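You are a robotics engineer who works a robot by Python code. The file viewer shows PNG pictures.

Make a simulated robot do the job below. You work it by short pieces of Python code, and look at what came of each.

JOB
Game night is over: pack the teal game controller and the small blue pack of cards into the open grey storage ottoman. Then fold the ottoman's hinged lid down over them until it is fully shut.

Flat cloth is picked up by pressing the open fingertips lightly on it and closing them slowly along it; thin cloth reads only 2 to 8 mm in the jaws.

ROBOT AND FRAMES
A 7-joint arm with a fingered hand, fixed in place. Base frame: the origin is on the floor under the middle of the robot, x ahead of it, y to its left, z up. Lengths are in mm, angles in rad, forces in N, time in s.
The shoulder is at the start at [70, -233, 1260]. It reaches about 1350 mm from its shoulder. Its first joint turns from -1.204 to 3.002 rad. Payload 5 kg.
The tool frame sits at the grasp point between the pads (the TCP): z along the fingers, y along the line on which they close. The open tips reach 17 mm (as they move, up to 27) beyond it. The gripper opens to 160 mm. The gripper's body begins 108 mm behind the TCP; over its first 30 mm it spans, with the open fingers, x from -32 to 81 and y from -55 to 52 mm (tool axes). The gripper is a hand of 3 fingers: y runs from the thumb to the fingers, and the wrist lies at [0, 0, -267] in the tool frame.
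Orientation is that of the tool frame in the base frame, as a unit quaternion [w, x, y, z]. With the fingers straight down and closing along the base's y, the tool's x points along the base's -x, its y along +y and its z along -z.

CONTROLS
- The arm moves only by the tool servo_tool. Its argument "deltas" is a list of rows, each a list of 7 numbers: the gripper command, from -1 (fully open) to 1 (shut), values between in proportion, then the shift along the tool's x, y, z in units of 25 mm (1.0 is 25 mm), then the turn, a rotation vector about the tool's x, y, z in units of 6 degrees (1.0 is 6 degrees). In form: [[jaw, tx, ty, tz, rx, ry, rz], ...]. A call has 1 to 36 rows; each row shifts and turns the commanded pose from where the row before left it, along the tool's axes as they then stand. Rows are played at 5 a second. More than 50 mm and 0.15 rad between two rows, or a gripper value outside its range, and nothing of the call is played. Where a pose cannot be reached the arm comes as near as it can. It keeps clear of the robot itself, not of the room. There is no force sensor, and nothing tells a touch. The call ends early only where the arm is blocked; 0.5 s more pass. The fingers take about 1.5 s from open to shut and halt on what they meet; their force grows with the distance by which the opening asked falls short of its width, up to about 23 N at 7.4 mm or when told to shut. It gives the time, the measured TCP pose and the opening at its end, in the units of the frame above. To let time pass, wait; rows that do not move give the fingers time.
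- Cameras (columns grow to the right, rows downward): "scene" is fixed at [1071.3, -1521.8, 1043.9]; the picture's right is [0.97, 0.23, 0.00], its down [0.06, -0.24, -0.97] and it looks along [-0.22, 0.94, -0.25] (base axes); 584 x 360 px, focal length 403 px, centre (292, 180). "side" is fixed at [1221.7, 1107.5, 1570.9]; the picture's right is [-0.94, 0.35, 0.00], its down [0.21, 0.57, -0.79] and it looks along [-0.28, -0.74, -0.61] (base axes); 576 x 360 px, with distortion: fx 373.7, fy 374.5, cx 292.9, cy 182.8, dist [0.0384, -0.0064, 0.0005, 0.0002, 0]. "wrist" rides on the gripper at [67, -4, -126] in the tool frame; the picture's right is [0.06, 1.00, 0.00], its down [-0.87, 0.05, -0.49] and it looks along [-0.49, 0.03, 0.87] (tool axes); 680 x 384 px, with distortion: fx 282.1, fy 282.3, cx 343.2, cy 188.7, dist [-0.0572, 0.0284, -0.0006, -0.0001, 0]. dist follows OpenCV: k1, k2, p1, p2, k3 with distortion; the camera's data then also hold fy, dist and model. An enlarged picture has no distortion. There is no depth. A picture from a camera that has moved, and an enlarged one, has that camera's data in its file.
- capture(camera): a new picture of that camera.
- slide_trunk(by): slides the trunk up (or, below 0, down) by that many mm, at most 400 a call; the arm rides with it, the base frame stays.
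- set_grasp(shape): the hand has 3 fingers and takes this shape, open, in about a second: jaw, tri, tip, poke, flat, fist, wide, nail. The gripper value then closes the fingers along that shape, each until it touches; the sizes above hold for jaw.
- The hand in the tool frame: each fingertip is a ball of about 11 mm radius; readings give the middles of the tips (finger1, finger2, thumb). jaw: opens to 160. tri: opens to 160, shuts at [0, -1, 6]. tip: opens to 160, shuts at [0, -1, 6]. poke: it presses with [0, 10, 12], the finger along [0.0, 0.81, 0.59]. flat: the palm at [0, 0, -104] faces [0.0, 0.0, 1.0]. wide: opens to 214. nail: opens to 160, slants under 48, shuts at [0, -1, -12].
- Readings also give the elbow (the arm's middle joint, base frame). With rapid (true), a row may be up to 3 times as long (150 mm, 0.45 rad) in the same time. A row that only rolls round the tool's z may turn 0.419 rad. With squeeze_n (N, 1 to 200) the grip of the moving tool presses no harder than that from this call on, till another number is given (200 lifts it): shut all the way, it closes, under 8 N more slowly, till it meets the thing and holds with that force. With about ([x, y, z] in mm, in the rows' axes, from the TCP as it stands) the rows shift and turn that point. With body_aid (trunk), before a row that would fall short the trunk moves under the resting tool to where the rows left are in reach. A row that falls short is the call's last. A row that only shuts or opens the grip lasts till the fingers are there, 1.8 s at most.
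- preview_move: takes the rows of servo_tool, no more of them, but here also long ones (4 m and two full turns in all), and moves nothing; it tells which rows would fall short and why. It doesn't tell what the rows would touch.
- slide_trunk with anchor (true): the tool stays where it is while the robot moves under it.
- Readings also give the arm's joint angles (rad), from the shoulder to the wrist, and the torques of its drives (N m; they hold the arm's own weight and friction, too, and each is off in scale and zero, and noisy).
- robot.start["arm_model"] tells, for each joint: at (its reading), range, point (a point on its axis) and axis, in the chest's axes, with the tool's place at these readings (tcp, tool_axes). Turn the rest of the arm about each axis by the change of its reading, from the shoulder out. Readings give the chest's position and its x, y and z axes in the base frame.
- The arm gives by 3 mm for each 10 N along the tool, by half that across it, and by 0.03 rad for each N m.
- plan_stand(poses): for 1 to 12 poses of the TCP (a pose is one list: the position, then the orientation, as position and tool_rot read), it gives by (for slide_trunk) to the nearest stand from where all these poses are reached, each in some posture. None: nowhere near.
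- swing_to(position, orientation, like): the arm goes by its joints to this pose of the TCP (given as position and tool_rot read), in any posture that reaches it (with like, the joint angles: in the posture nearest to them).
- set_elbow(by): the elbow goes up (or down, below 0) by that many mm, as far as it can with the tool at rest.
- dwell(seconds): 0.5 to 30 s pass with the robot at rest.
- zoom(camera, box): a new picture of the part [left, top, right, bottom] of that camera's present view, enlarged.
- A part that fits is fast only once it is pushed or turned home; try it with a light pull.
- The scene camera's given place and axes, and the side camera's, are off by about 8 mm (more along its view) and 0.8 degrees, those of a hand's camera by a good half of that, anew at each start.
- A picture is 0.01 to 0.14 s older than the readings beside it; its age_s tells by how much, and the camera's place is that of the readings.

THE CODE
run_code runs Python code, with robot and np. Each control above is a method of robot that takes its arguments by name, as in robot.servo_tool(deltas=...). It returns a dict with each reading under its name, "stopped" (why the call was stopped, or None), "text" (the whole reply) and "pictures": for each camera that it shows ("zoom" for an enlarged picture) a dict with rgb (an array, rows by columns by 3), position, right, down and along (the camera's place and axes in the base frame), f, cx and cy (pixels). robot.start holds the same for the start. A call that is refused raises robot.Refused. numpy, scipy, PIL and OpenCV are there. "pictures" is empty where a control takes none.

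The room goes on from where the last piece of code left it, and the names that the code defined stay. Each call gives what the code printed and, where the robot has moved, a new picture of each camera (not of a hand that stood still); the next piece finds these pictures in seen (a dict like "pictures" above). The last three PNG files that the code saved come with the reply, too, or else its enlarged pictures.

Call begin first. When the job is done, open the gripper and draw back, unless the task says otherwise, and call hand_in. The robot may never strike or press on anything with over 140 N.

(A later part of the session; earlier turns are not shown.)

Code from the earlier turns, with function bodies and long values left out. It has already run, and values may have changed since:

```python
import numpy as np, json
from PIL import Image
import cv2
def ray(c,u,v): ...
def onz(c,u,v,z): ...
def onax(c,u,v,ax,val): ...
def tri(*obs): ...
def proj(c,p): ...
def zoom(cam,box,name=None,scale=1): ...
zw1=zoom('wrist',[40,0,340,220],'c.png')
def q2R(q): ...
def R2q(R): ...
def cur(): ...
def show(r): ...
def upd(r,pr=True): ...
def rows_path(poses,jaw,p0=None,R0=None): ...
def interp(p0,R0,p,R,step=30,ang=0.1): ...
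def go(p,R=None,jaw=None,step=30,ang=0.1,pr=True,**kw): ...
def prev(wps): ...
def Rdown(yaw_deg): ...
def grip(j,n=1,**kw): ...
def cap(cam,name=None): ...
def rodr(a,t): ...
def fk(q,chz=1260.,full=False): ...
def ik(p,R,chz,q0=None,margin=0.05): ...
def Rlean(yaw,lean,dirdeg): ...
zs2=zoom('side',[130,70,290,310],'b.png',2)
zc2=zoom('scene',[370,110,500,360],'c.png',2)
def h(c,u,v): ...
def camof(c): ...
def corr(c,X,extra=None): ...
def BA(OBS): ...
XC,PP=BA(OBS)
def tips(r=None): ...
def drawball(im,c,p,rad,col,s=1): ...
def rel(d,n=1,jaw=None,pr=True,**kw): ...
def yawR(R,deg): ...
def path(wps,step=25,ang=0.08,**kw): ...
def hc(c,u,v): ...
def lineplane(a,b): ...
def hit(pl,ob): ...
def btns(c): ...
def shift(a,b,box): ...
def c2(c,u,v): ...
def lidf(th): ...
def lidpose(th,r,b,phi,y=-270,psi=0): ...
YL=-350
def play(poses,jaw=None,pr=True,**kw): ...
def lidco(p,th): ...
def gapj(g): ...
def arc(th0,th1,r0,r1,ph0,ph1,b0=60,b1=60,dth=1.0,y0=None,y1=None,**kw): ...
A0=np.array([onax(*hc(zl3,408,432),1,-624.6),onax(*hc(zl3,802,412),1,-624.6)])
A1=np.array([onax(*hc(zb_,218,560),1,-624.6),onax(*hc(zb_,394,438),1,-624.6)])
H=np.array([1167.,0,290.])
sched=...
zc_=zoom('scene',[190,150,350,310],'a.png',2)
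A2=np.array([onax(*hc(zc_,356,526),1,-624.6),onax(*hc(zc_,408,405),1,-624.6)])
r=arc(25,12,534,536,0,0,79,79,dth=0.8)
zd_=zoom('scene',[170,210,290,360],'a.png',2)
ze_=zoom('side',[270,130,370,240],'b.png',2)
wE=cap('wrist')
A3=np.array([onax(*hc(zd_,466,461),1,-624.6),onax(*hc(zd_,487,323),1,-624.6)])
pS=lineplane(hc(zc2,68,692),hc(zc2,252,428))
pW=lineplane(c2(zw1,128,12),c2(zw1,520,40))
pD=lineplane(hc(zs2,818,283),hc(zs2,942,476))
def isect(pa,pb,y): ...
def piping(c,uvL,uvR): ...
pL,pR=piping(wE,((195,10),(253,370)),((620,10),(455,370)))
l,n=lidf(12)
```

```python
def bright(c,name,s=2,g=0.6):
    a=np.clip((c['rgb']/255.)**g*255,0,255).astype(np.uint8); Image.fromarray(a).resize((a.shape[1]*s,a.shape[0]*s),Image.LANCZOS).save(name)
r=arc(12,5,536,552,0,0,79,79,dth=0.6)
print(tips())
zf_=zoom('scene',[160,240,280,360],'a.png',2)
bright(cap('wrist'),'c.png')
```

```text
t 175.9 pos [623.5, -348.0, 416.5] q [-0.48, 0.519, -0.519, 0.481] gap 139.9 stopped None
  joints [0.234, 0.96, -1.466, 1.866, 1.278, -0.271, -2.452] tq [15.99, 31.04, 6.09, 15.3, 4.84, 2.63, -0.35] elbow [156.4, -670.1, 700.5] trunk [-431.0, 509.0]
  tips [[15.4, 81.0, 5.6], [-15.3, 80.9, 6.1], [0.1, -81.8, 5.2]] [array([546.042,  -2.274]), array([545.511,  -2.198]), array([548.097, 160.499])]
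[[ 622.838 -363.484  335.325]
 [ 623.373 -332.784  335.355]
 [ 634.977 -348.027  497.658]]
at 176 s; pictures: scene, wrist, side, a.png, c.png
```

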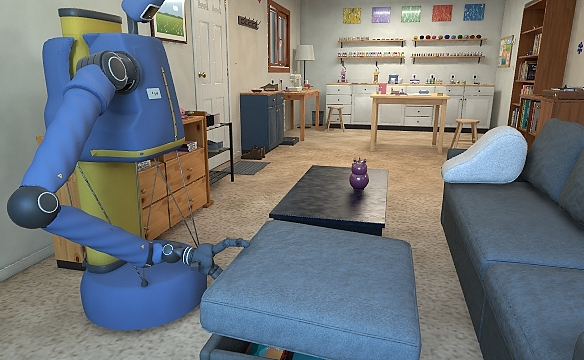

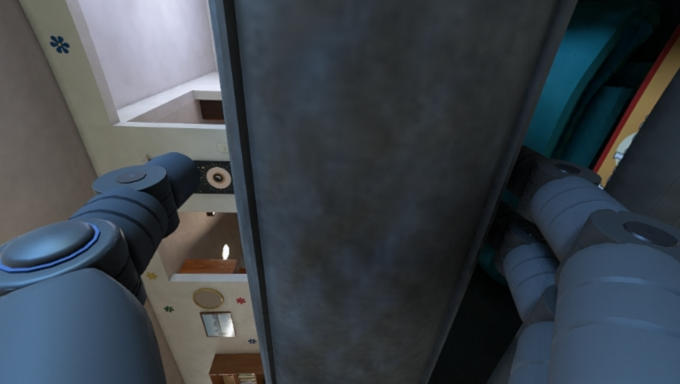

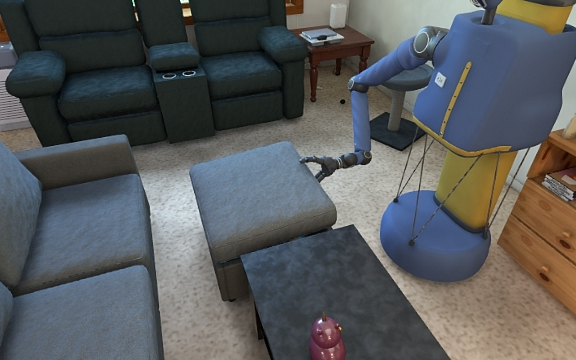

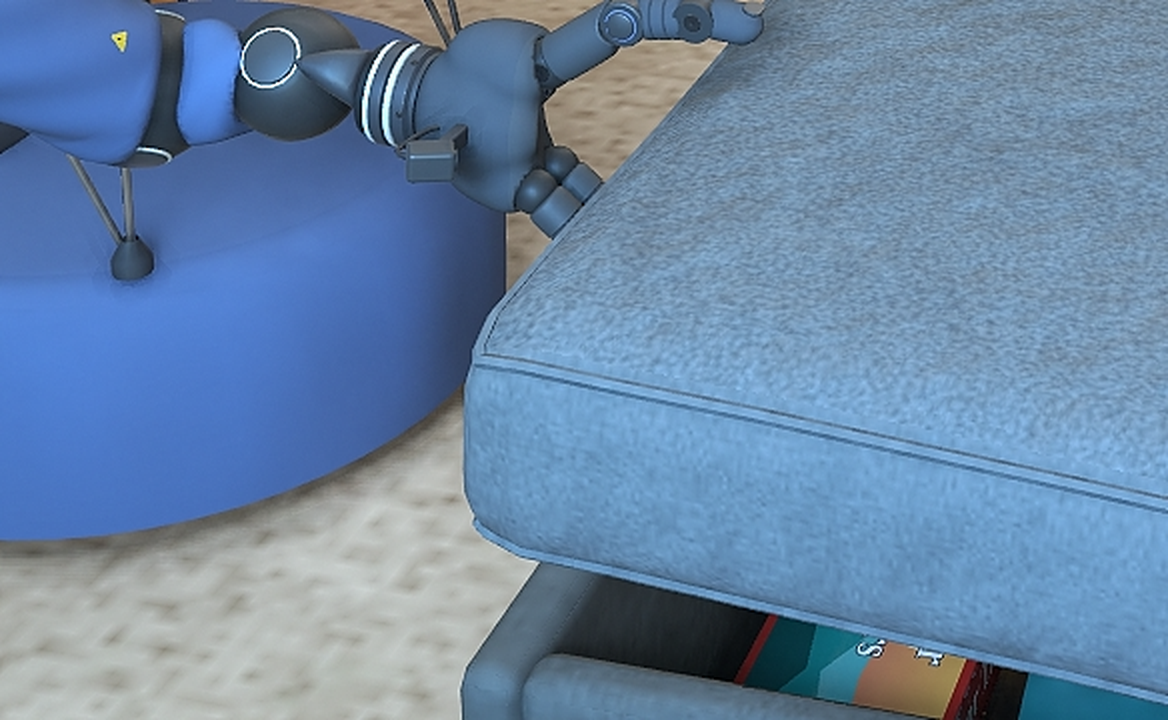

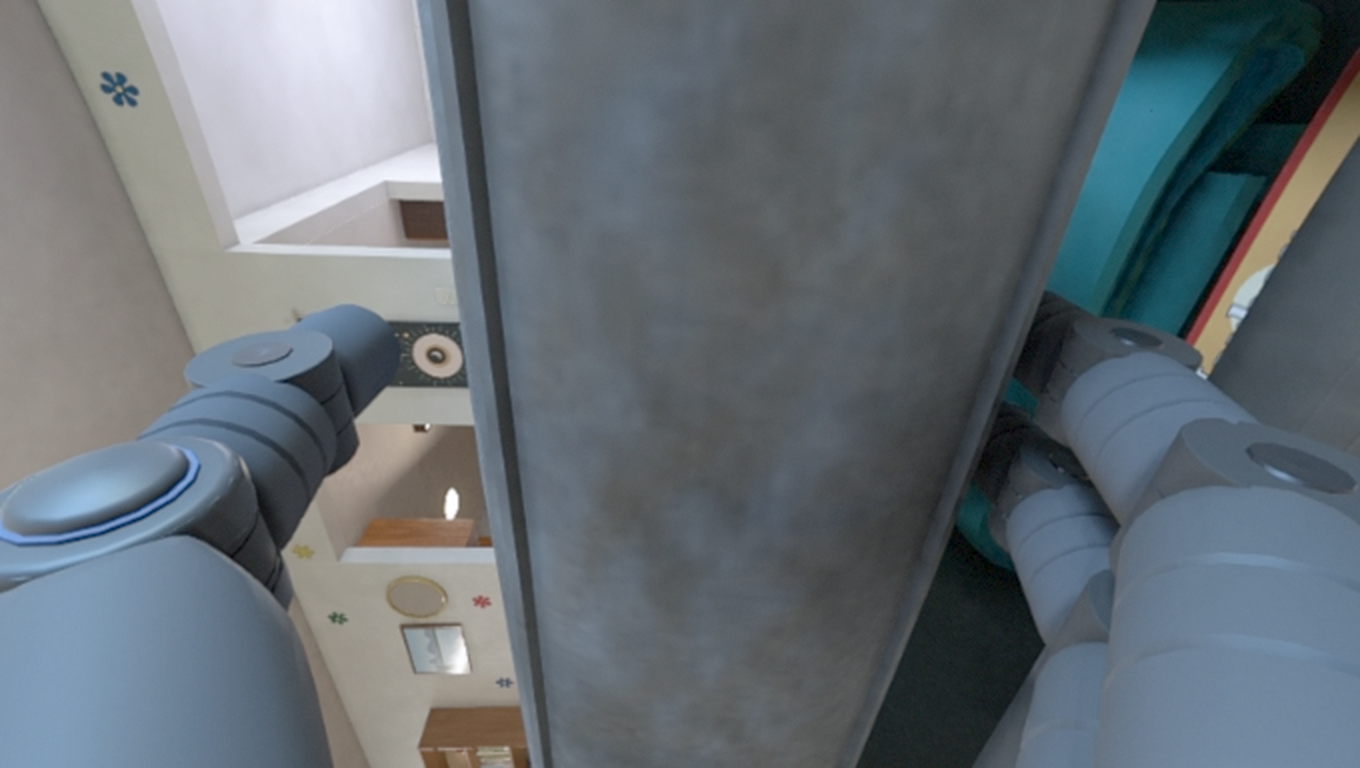

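```python
Re=lidpose(2,560,79,0,YL)[1]
def tippose(x,z,R=Re): return np.array([x,YL+2,z])-R@np.array([0,81,5.8]),R
def tipgo(x,z,step=3):
    r=go(*tippose(x,z),step=step,pr=False); T=tips(); print('tip',T[:2].mean(0),'tq',r['joint torques'],r['fingertips'],r['trunk travel left (down, up)']); return r
tipgo(615,320)
zg0=zoom('scene',[185,305,245,360],'a.png',2)
for z in (316,313,310):
    r=tipgo(613,z)
    if r['joint torques'][4]<3.6: break
zg1=zoom('scene',[185,305,245,360],'b.png',2)
bright(cap('wrist'),'c.png')
```

```text
tip [ 614.038 -348.465  319.495] tq [15.38, 30.26, 5.47, 16.09, 4.87, 2.7, -0.25] [[14.6, 80.7, 6.7], [-15.6, 81.5, 6.6], [0.1, -81.8, 5.2]] [-431.0, 509.0]
tip [ 613.492 -346.746  317.825] tq [15.94, 28.75, 5.49, 17.22, 4.52, 3.08, -0.07] [[14.6, 80.7, 6.7], [-15.2, 79.5, 6.1], [0.1, -81.8, 5.2]] [-431.0, 509.0]
tip [ 612.026 -347.625  311.797] tq [15.48, 31.47, 6.43, 15.14, 5.33, 2.47, -0.27] [[15.0, 81.2, 5.8], [-15.3, 81.1, 5.7], [0.1, -81.8, 5.2]] [-431.0, 509.0]
tip [ 610.735 -347.825  308.581] tq [16.93, 31.13, 6.8, 15.34, 5.39, 2.55, -0.41] [[15.0, 81.2, 5.8], [-15.3, 81.1, 5.7], [0.1, -81.8, 5.2]] [-431.0, 509.0]
at 180 s; pictures: scene, wrist, side, a.png, b.png, c.png
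```

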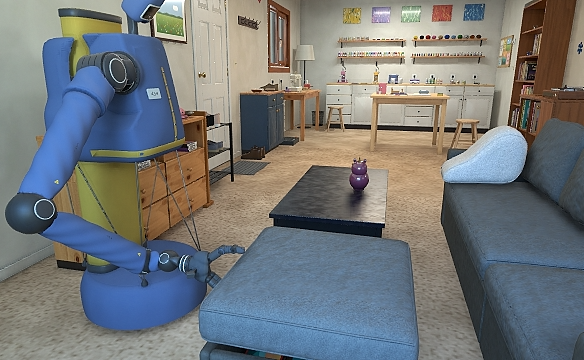

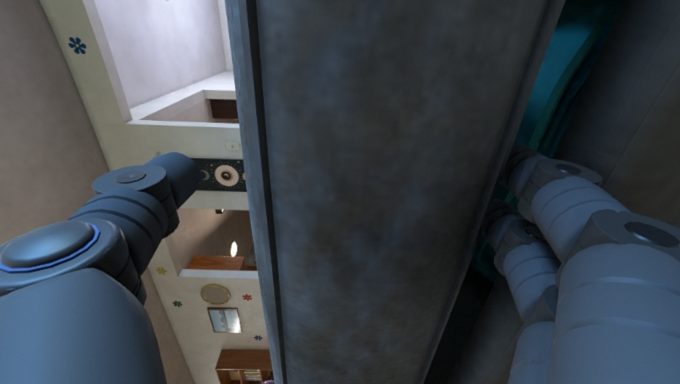

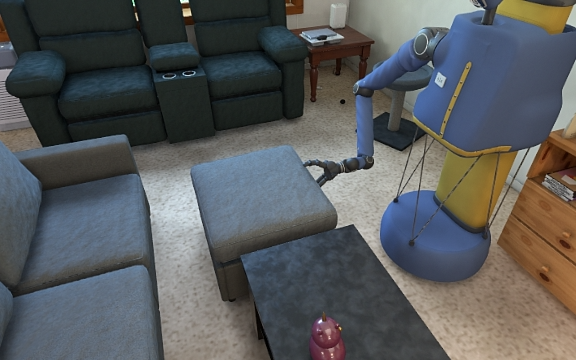

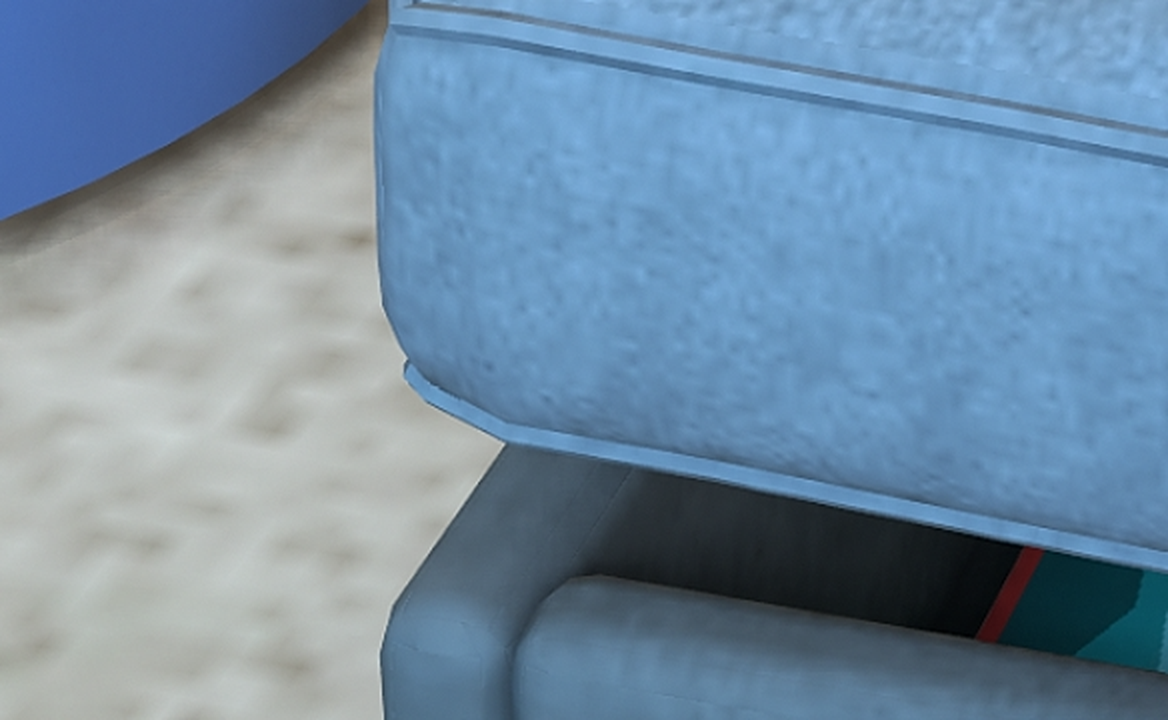

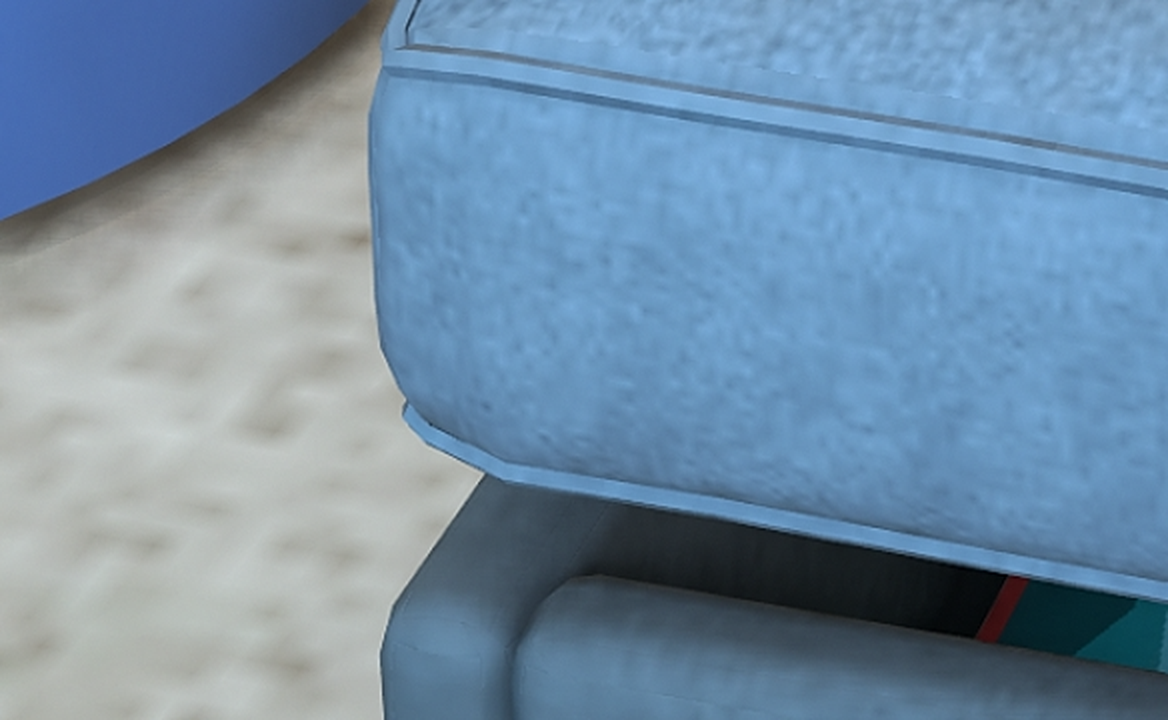

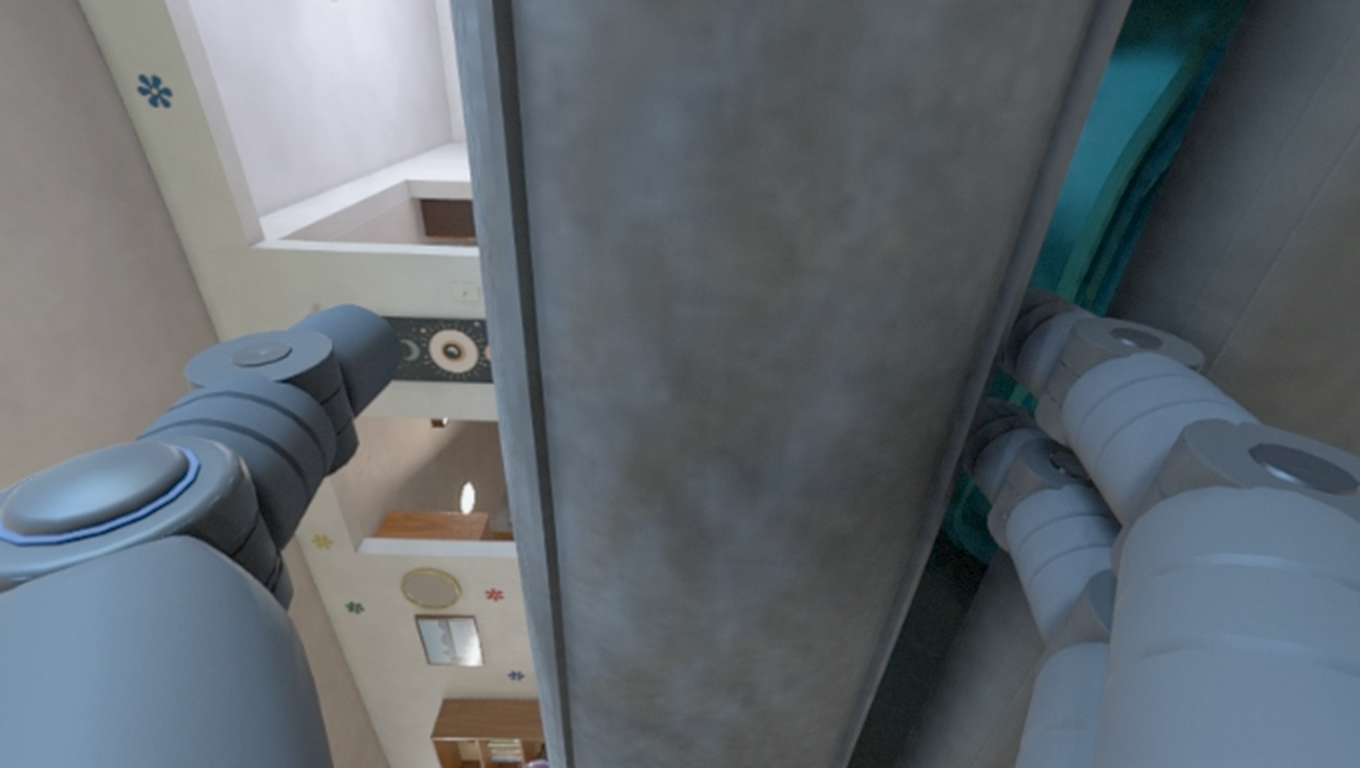

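```python
for x,z in ((607,306),(604,303.5),(602,301),(601,299)):
    r=tipgo(x,z)
    if r['joint torques'][4]<3.9: break
zg2=zoom('scene',[185,305,245,360],'b.png',2)
bright(cap('wrist'),'c.png')
```

```text
tip [ 610.795 -348.66   308.038] tq [13.88, 31.98, 5.96, 14.97, 5.85, 2.53, -0.31] [[14.9, 79.8, 6.6], [-14.7, 80.4, 6.6], [0.1, -81.8, 5.2]] [-431.0, 509.0]
tip [ 602.51  -349.671  303.442] tq [16.87, 30.67, 6.29, 15.58, 5.14, 2.62, -0.29] [[15.5, 80.5, 5.7], [-14.8, 79.9, 6.1], [0.1, -81.8, 5.2]] [-431.0, 509.0]
tip [ 602.163 -348.754  303.904] tq [14.91, 27.59, 6.06, 14.82, 4.2, 2.52, -0.02] [[14.6, 80.7, 7.1], [-14.8, 79.9, 6.1], [0.1, -81.8, 5.2]] [-431.0, 509.0]
tip [ 600.119 -346.734  303.749] tq [14.78, 26.65, 4.94, 14.78, 3.01, 1.95, -0.01] [[15.2, 77.1, 6.8], [-15.9, 77.0, 6.7], [0.1, -81.8, 5.2]] [-431.0, 509.0]
at 183 s; pictures: scene, wrist, side, b.png, c.png
```

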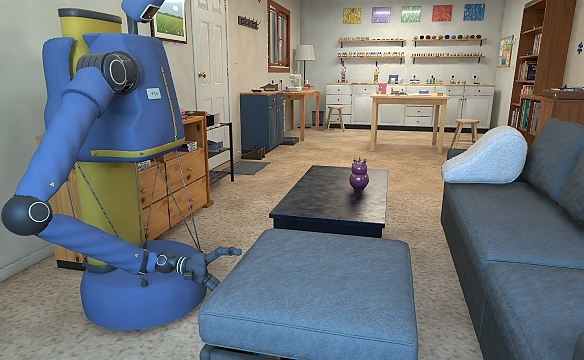

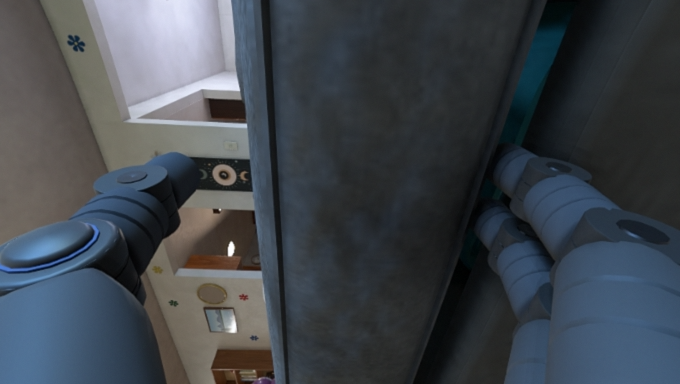

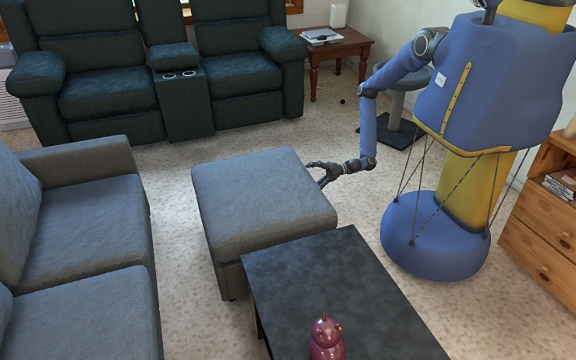

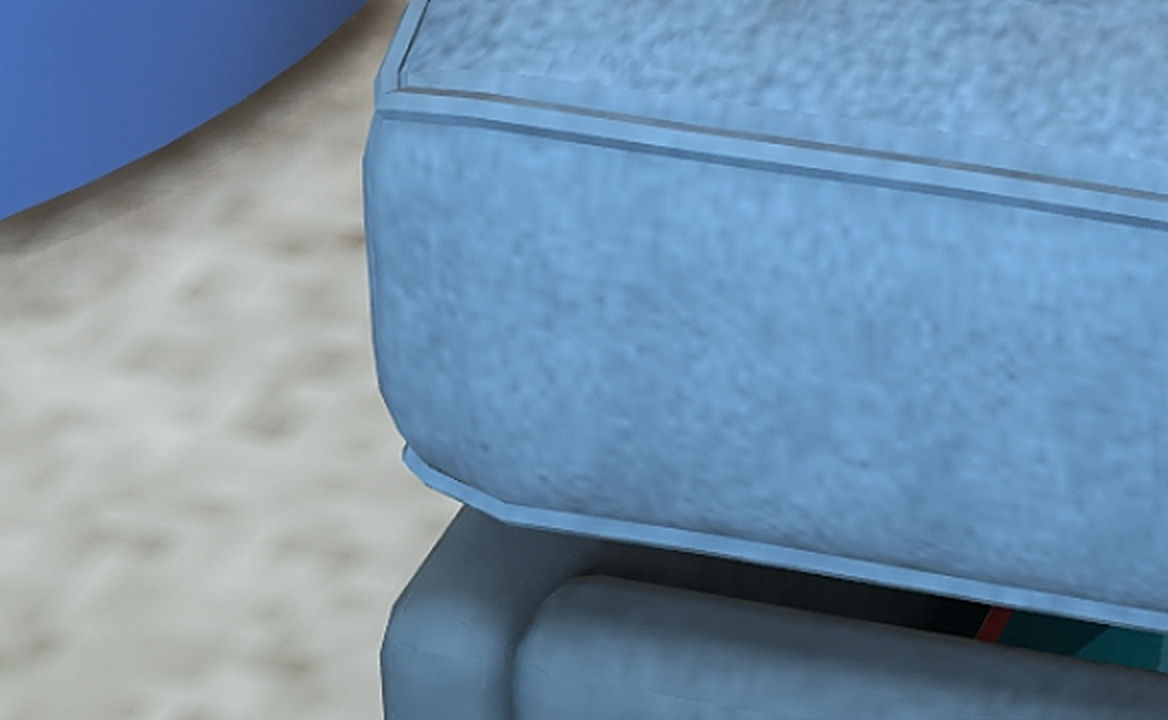

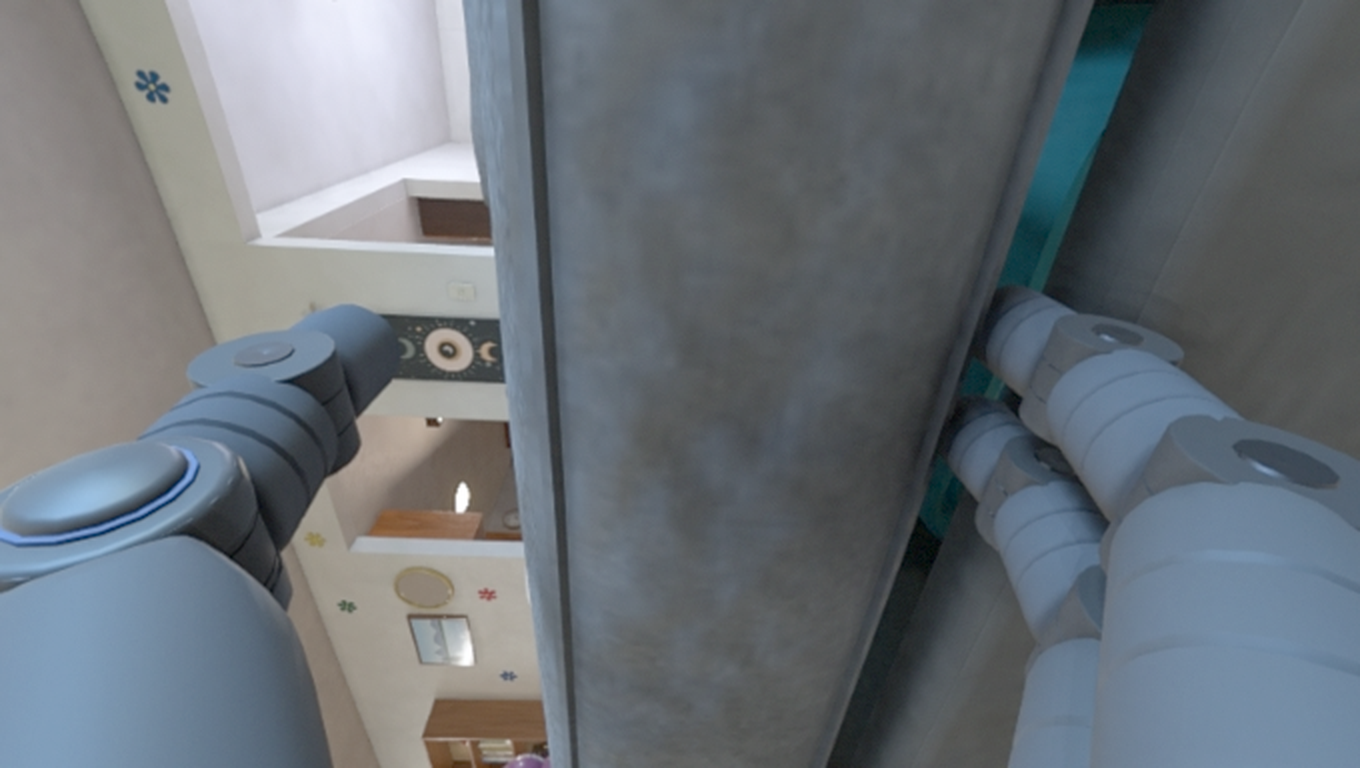

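```python
def lidy():
    z=zoom('scene',[185,305,245,360]); g=cv2.cvtColor(z['rgb'],cv2.COLOR_RGB2GRAY).astype(float)
    col=g[:,230:250].mean(1); i=np.argmin(col[40:110])+40
    return i
print(lidy())
for x,z in ((597,301),(594,300.5),(591,300),(588,299),(585,298),(582,297),(578,296)):
    r=tipgo(x,z); print('   lid px',lidy())
zg3=zoom('scene',[185,305,245,360],'b.png',2)
bright(cap('wrist'),'c.png')
```

```text
47
tip [ 600.235 -347.003  303.563] tq [11.78, 27.84, 4.63, 13.22, 2.59, 1.46, -0.11] [[15.7, 78.0, 6.5], [-14.8, 78.7, 7.1], [0.1, -81.8, 5.2]] [-431.0, 509.0]
   lid px 47
tip [ 594.754 -347.788  302.516] tq [11.3, 28.3, 3.13, 11.93, 2.4, 0.73, -0.17] [[15.0, 79.3, 6.0], [-15.1, 80.9, 6.8], [0.1, -81.8, 5.2]] [-431.0, 509.0]
   lid px 47
tip [ 591.234 -348.928  301.01 ] tq [9.88, 28.13, 3.13, 11.66, 2.13, 0.57, -0.21] [[15.4, 79.3, 7.0], [-15.6, 79.7, 6.4], [0.1, -81.8, 5.2]] [-431.0, 509.0]
   lid px 47
tip [ 590.117 -348.654  299.488] tq [9.85, 27.64, 2.15, 11.61, 1.81, 0.51, -0.31] [[14.7, 79.3, 5.9], [-14.5, 80.0, 6.6], [0.1, -81.8, 5.2]] [-431.0, 509.0]
   lid px 47
tip [ 583.284 -348.631  297.795] tq [9.69, 29.31, 2.45, 11.51, 1.99, 0.51, -0.26] [[14.9, 81.5, 5.8], [-14.4, 81.0, 6.1], [0.1, -81.8, 5.2]] [-431.0, 509.0]
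   lid px 47
tip [ 582.703 -348.555  298.675] tq [8.81, 27.69, 2.5, 10.62, 1.81, 0.62, -0.21] [[15.2, 79.3, 5.9], [-14.4, 80.4, 6.9], [0.1, -81.8, 5.2]] [-431.0, 509.0]
   lid px 47
tip [ 578.273 -345.244  294.29 ] tq [10.61, 29.58, 3.28, 11.88, 2.38, 0.74, -0.23] [[15.0, 82.1, 6.0], [-15.1, 82.4, 5.8], [0.1, -81.8, 5.2]] [-431.0, 509.0]
   lid px 47
at 189 s; pictures: scene, wrist, side, b.png, c.png
```

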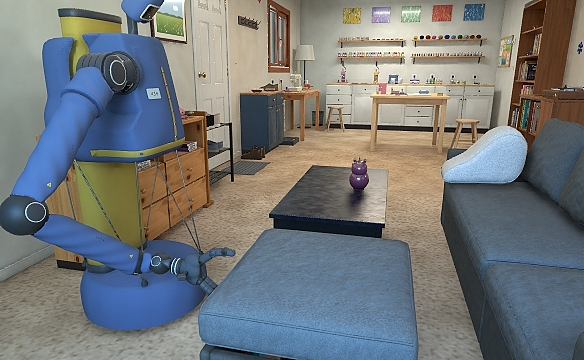

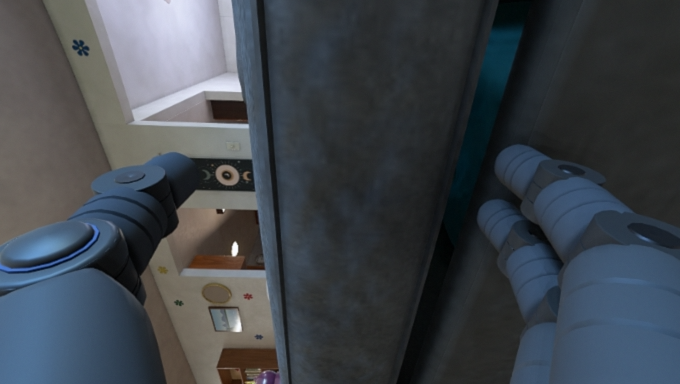

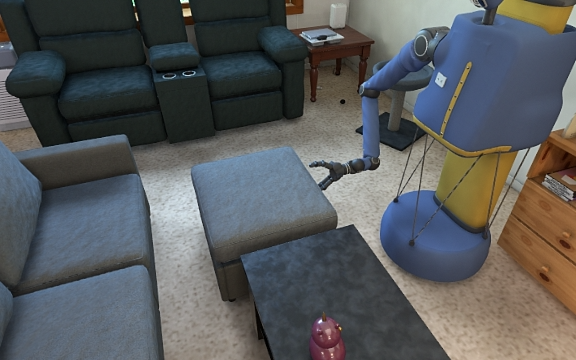

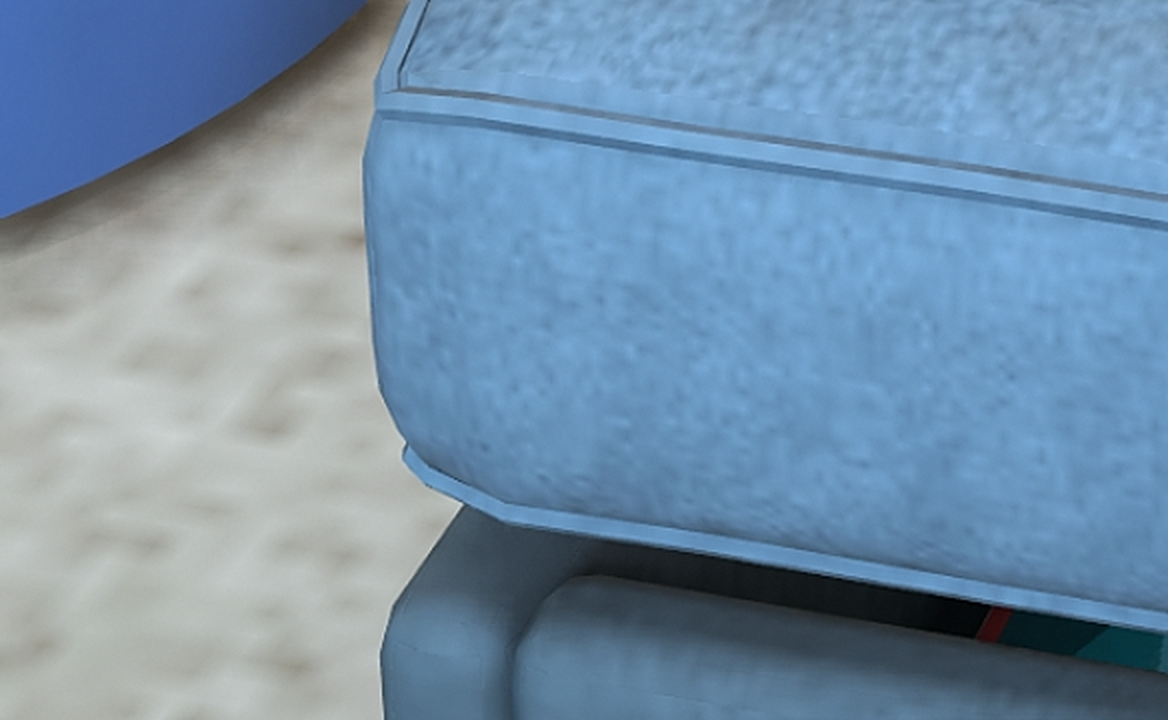

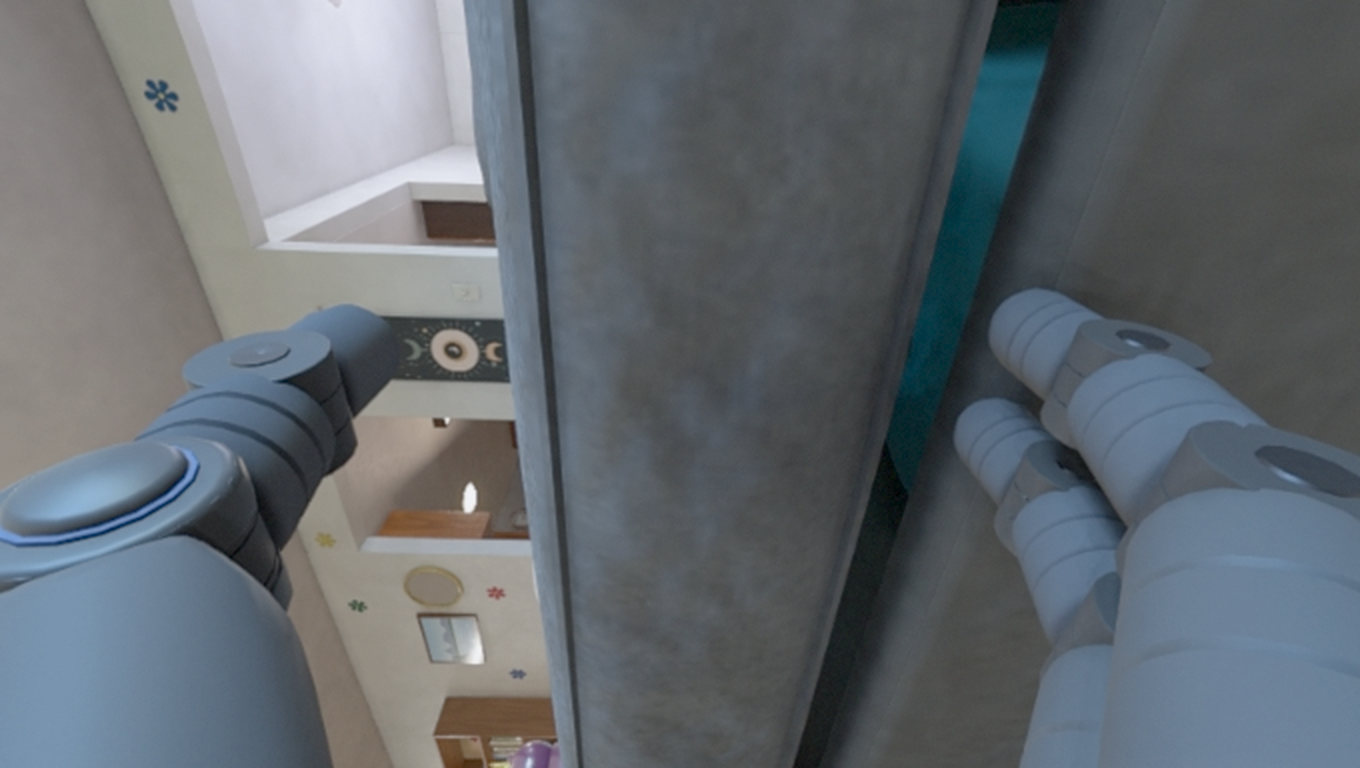

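```python
p,R=cur()
prev([(p+[-50,0,5],R)])
go(p+[-50,0,5],R,step=10)
zh1=zoom('scene',[190,220,430,360],'a.png',2)
zh2=zoom('side',[180,140,345,310],'b.png',2)
wF=cap('wrist');bright(wF,'c.png')
```

```text
every row is in reach
fingertips at the last pose, as now bent (base frame): [[529.0, -362.0, 299.0], [529.0, -332.0, 298.0], [534.0, -348.0, 463.0]]
t 190.8 pos [524.1, -347.0, 381.7] q [0.492, -0.506, 0.513, -0.489] gap 140.6 stopped None
  joints [-0.126, 0.897, -1.18, 1.85, 1.248, -0.037, -2.505] tq [6.79, 27.85, 1.42, 12.02, 2.41, 0.94, -0.21] elbow [37.8, -653.7, 666.2] trunk [-431.0, 509.0]
at 191 s; pictures: scene, wrist, side, a.png, b.png, c.png
```

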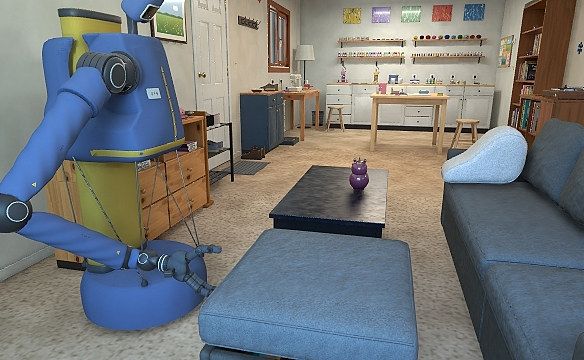

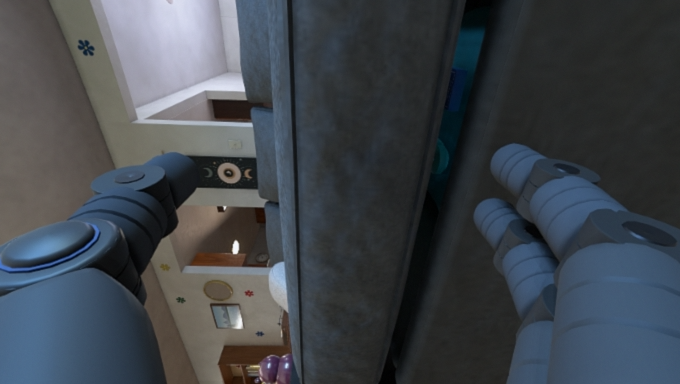

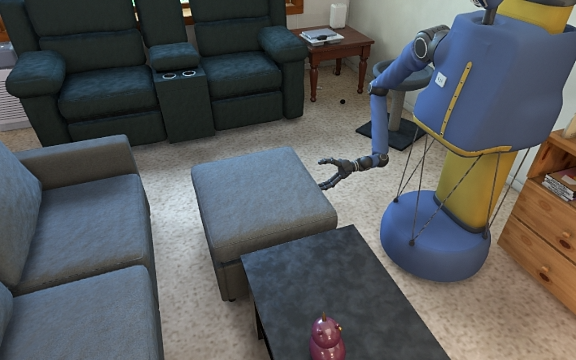

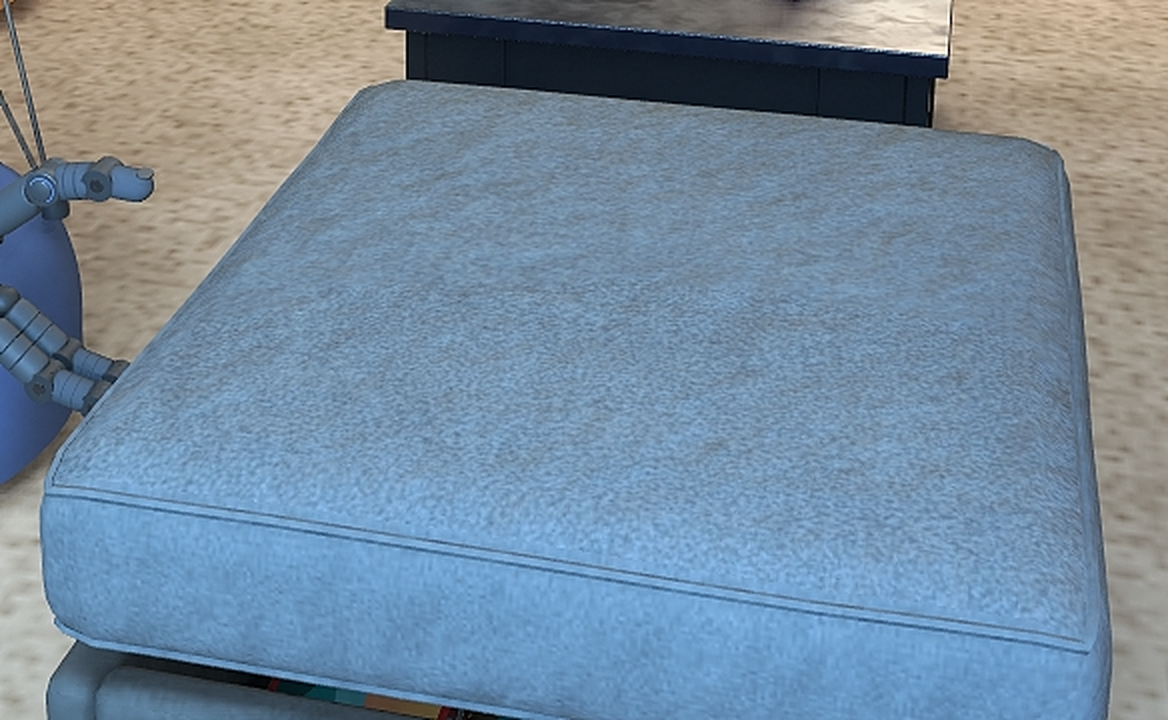

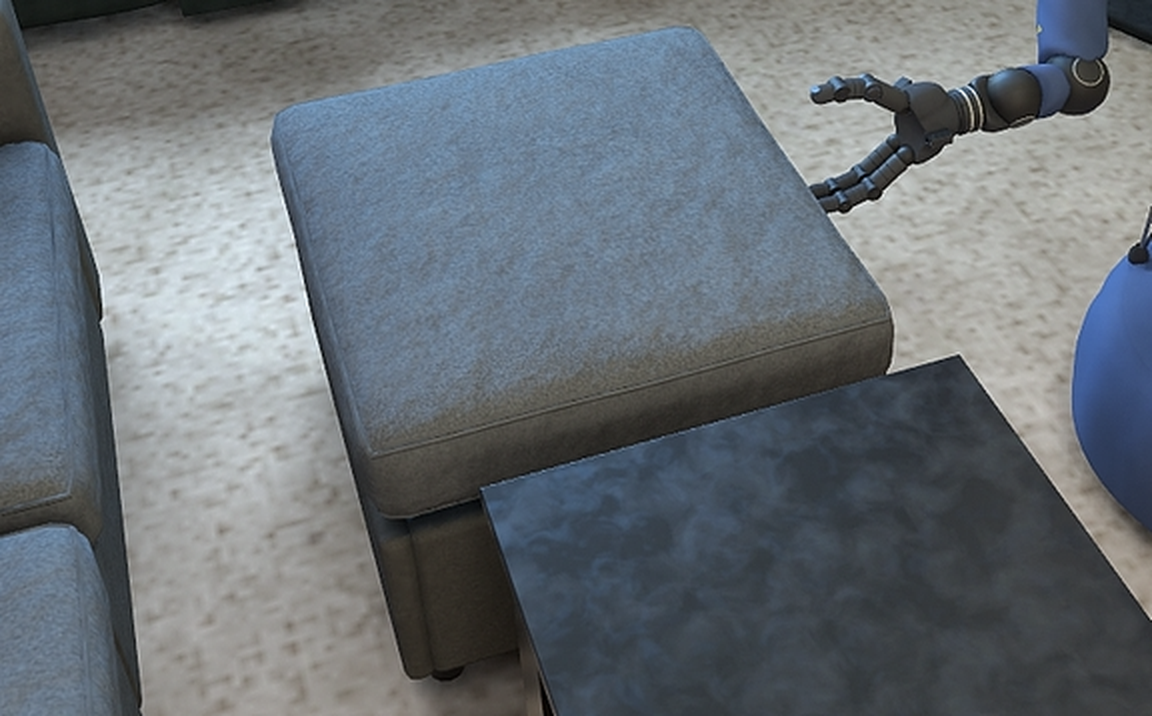

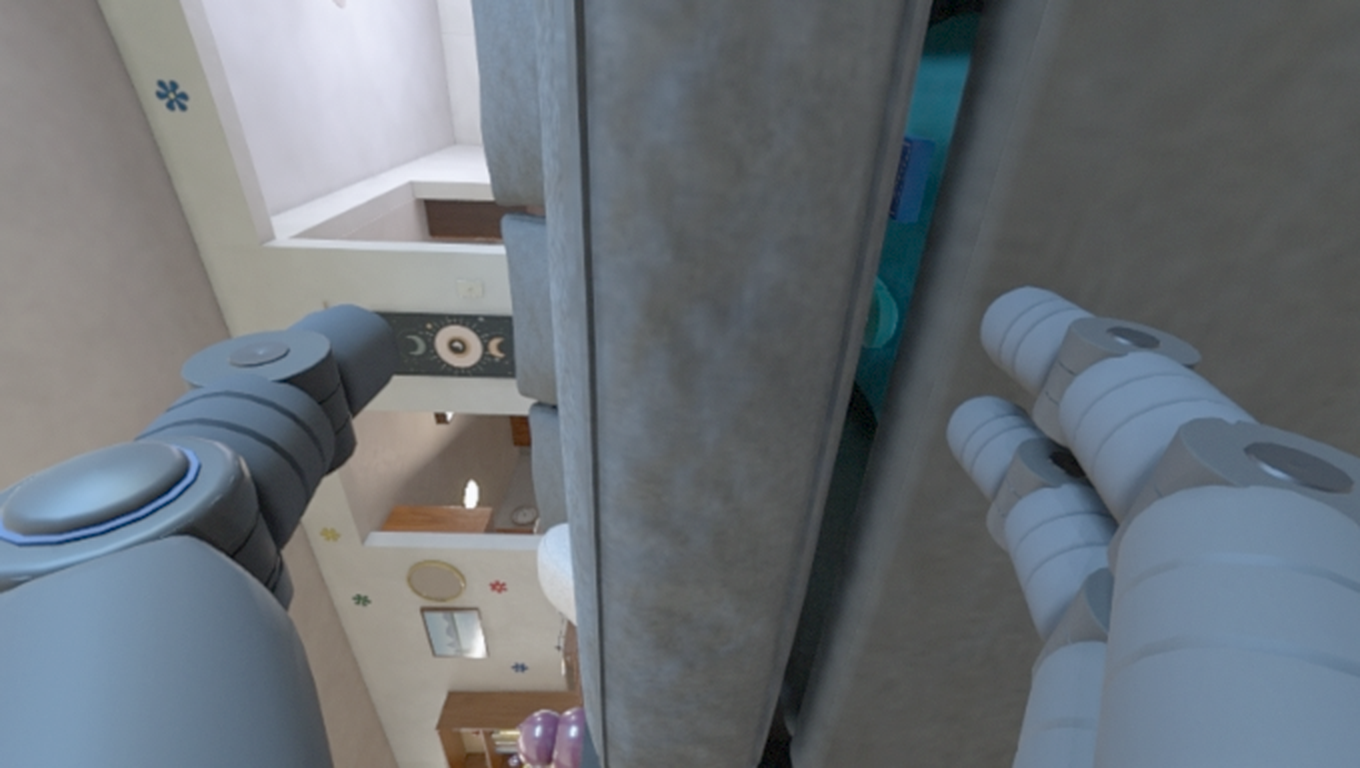

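```python
print('scene -y front',onax(*hc(zh1,49,489),1,-624.6),'rear',onax(*hc(zh1,1088,646),1,-624.6))
print('side +y front',onax(*hc(zh2,890,320),1,-6),'rear',onax(*hc(zh2,373,456),1,-6))
print('tri -y front',tri(hc(zh1,49,489),hc(zh2,697,31)),'-y rear',tri(hc(zh1,1088,646),hc(zh2,277,112)))
print('tri +y front',tri(hc(zh1,362,90),hc(zh2,890,320)),'+y rear',tri(hc(zh1,1060,153),hc(zh2,373,456)))
print('rim line',onax(*hc(zg3,600,577),1,-605),onax(*hc(zg3,1160,673),1,-605))
print('piping line',onax(*hc(zg3,510,523),1,-630),onax(*hc(zg3,1160,626),1,-630))
zi=zoom('side',[205,245,255,285]);bright(zi,'a.png')
```

```text
scene -y front [ 597.731 -624.6    416.371] rear [1154.305 -624.6    414.664]
side +y front [597.75   -6.    414.362] rear [1153.777   -6.     416.001]
tri -y front (array([ 593.102, -620.113,  414.478]), array([2.565, 2.565])) -y rear (array([1154.047, -627.69 ,  416.863]), array([0.041, 0.041]))
tri +y front (array([590.818, -10.987, 412.091]), array([5.039, 5.039])) +y rear (array([1157.084,   -7.124,  415.051]), array([3.368, 3.368]))
rim line [ 630.137 -605.     292.451] [ 756.631 -605.     292.137]
piping line [ 622.493 -630.     322.781] [ 765.547 -630.     324.151]
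at 191 s; pictures: a.png
```

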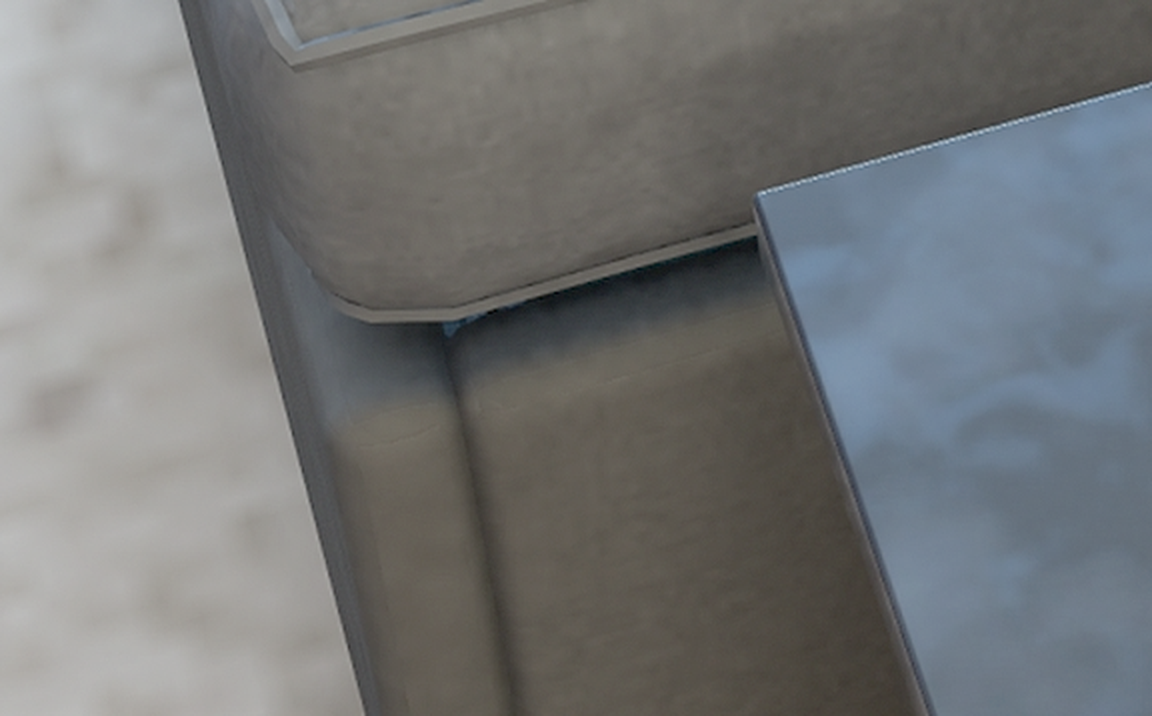

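```python
p,R=cur()
wps=[(p+[0,-40,120],R),(np.array([560,-480,680.]),lidpose(35,500,60,0)[1])]
r=prev(wps)
if 'every row is in reach' in r['text']:
    path(wps,step=25,ang=0.06)
    upd(robot.set_grasp(shape='jaw')); grip(-1)
    upd(robot.dwell(seconds=3))
zh3=zoom('scene',[185,305,245,360]); print(shift(zg3,zh3,(200,20,560,250)))
zoom('side',[265,265,385,360],'a.png',2)
```

```text
every row is in reach
fingertips at the last pose, as now bent (base frame): [[520.0, -494.0, 611.0], [519.0, -464.0, 610.0], [612.0, -478.0, 745.0]]
t 195.1 pos [561.7, -478.3, 679.4] q [-0.329, 0.627, -0.625, 0.329] gap 140.6 stopped None
  joints [0.037, 1.834, -0.89, 2.496, 0.361, -0.733, -1.653] tq [10.82, 43.18, 5.81, 7.64, 2.76, -0.08, -0.3] elbow [86.9, -782.7, 1162.0] trunk [-431.0, 509.0]
t 196.0 pos [561.2, -478.3, 679.9] q [-0.329, 0.627, -0.625, 0.329] gap 159.7 stopped None
  joints [0.037, 1.836, -0.892, 2.496, 0.363, -0.733, -1.655] tq [11.64, 42.43, 6.02, 7.05, 2.7, -0.16, -0.26] elbow [90.0, -783.7, 1162.9] trunk [-431.0, 509.0]
t 196.3 pos [561.2, -478.3, 679.9] q [-0.329, 0.627, -0.625, 0.329] gap 159.8 stopped None
  joints [0.037, 1.836, -0.892, 2.496, 0.363, -0.733, -1.655] tq [10.83, 41.87, 6.28, 6.84, 2.82, -0.03, -0.17] elbow [90.0, -783.7, 1162.9] trunk [-431.0, 509.0]
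t 199.3 pos [561.2, -478.3, 679.9] q [-0.329, 0.627, -0.625, 0.329] gap 159.8 stopped None
  joints [0.037, 1.836, -0.892, 2.496, 0.363, -0.733, -1.655] tq [10.99, 43.0, 5.77, 7.98, 2.57, -0.05, -0.25] elbow [90.0, -783.7, 1162.9] trunk [-431.0, 509.0]
((-0.006011709948381849, -0.025294188545856855), 0.9869383498474403)
at 199 s; pictures: scene, wrist, side, a.png
```

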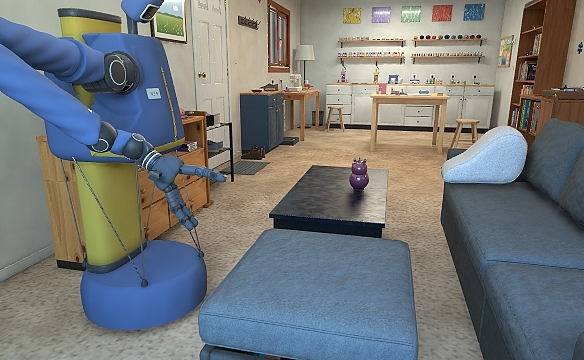

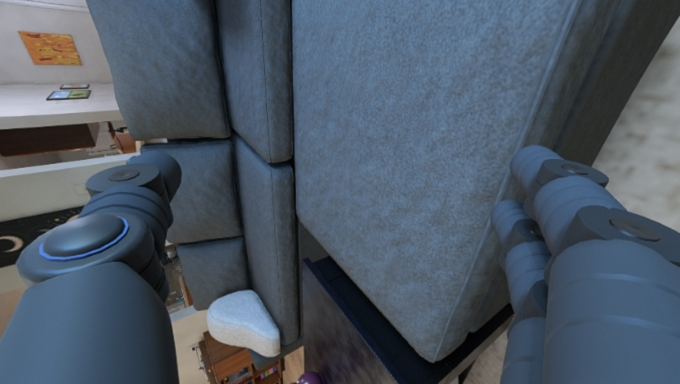

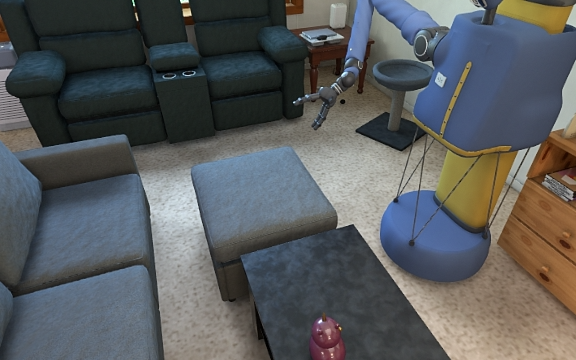

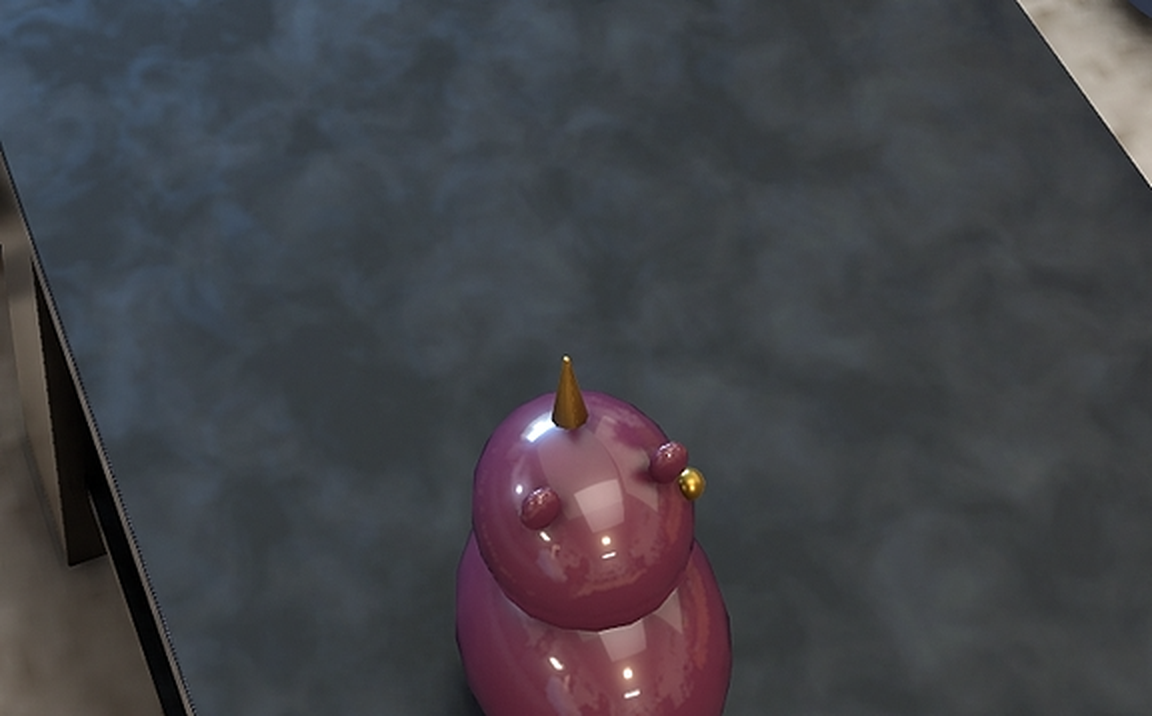

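Request:
hand_in()

```text
Handed in.
```

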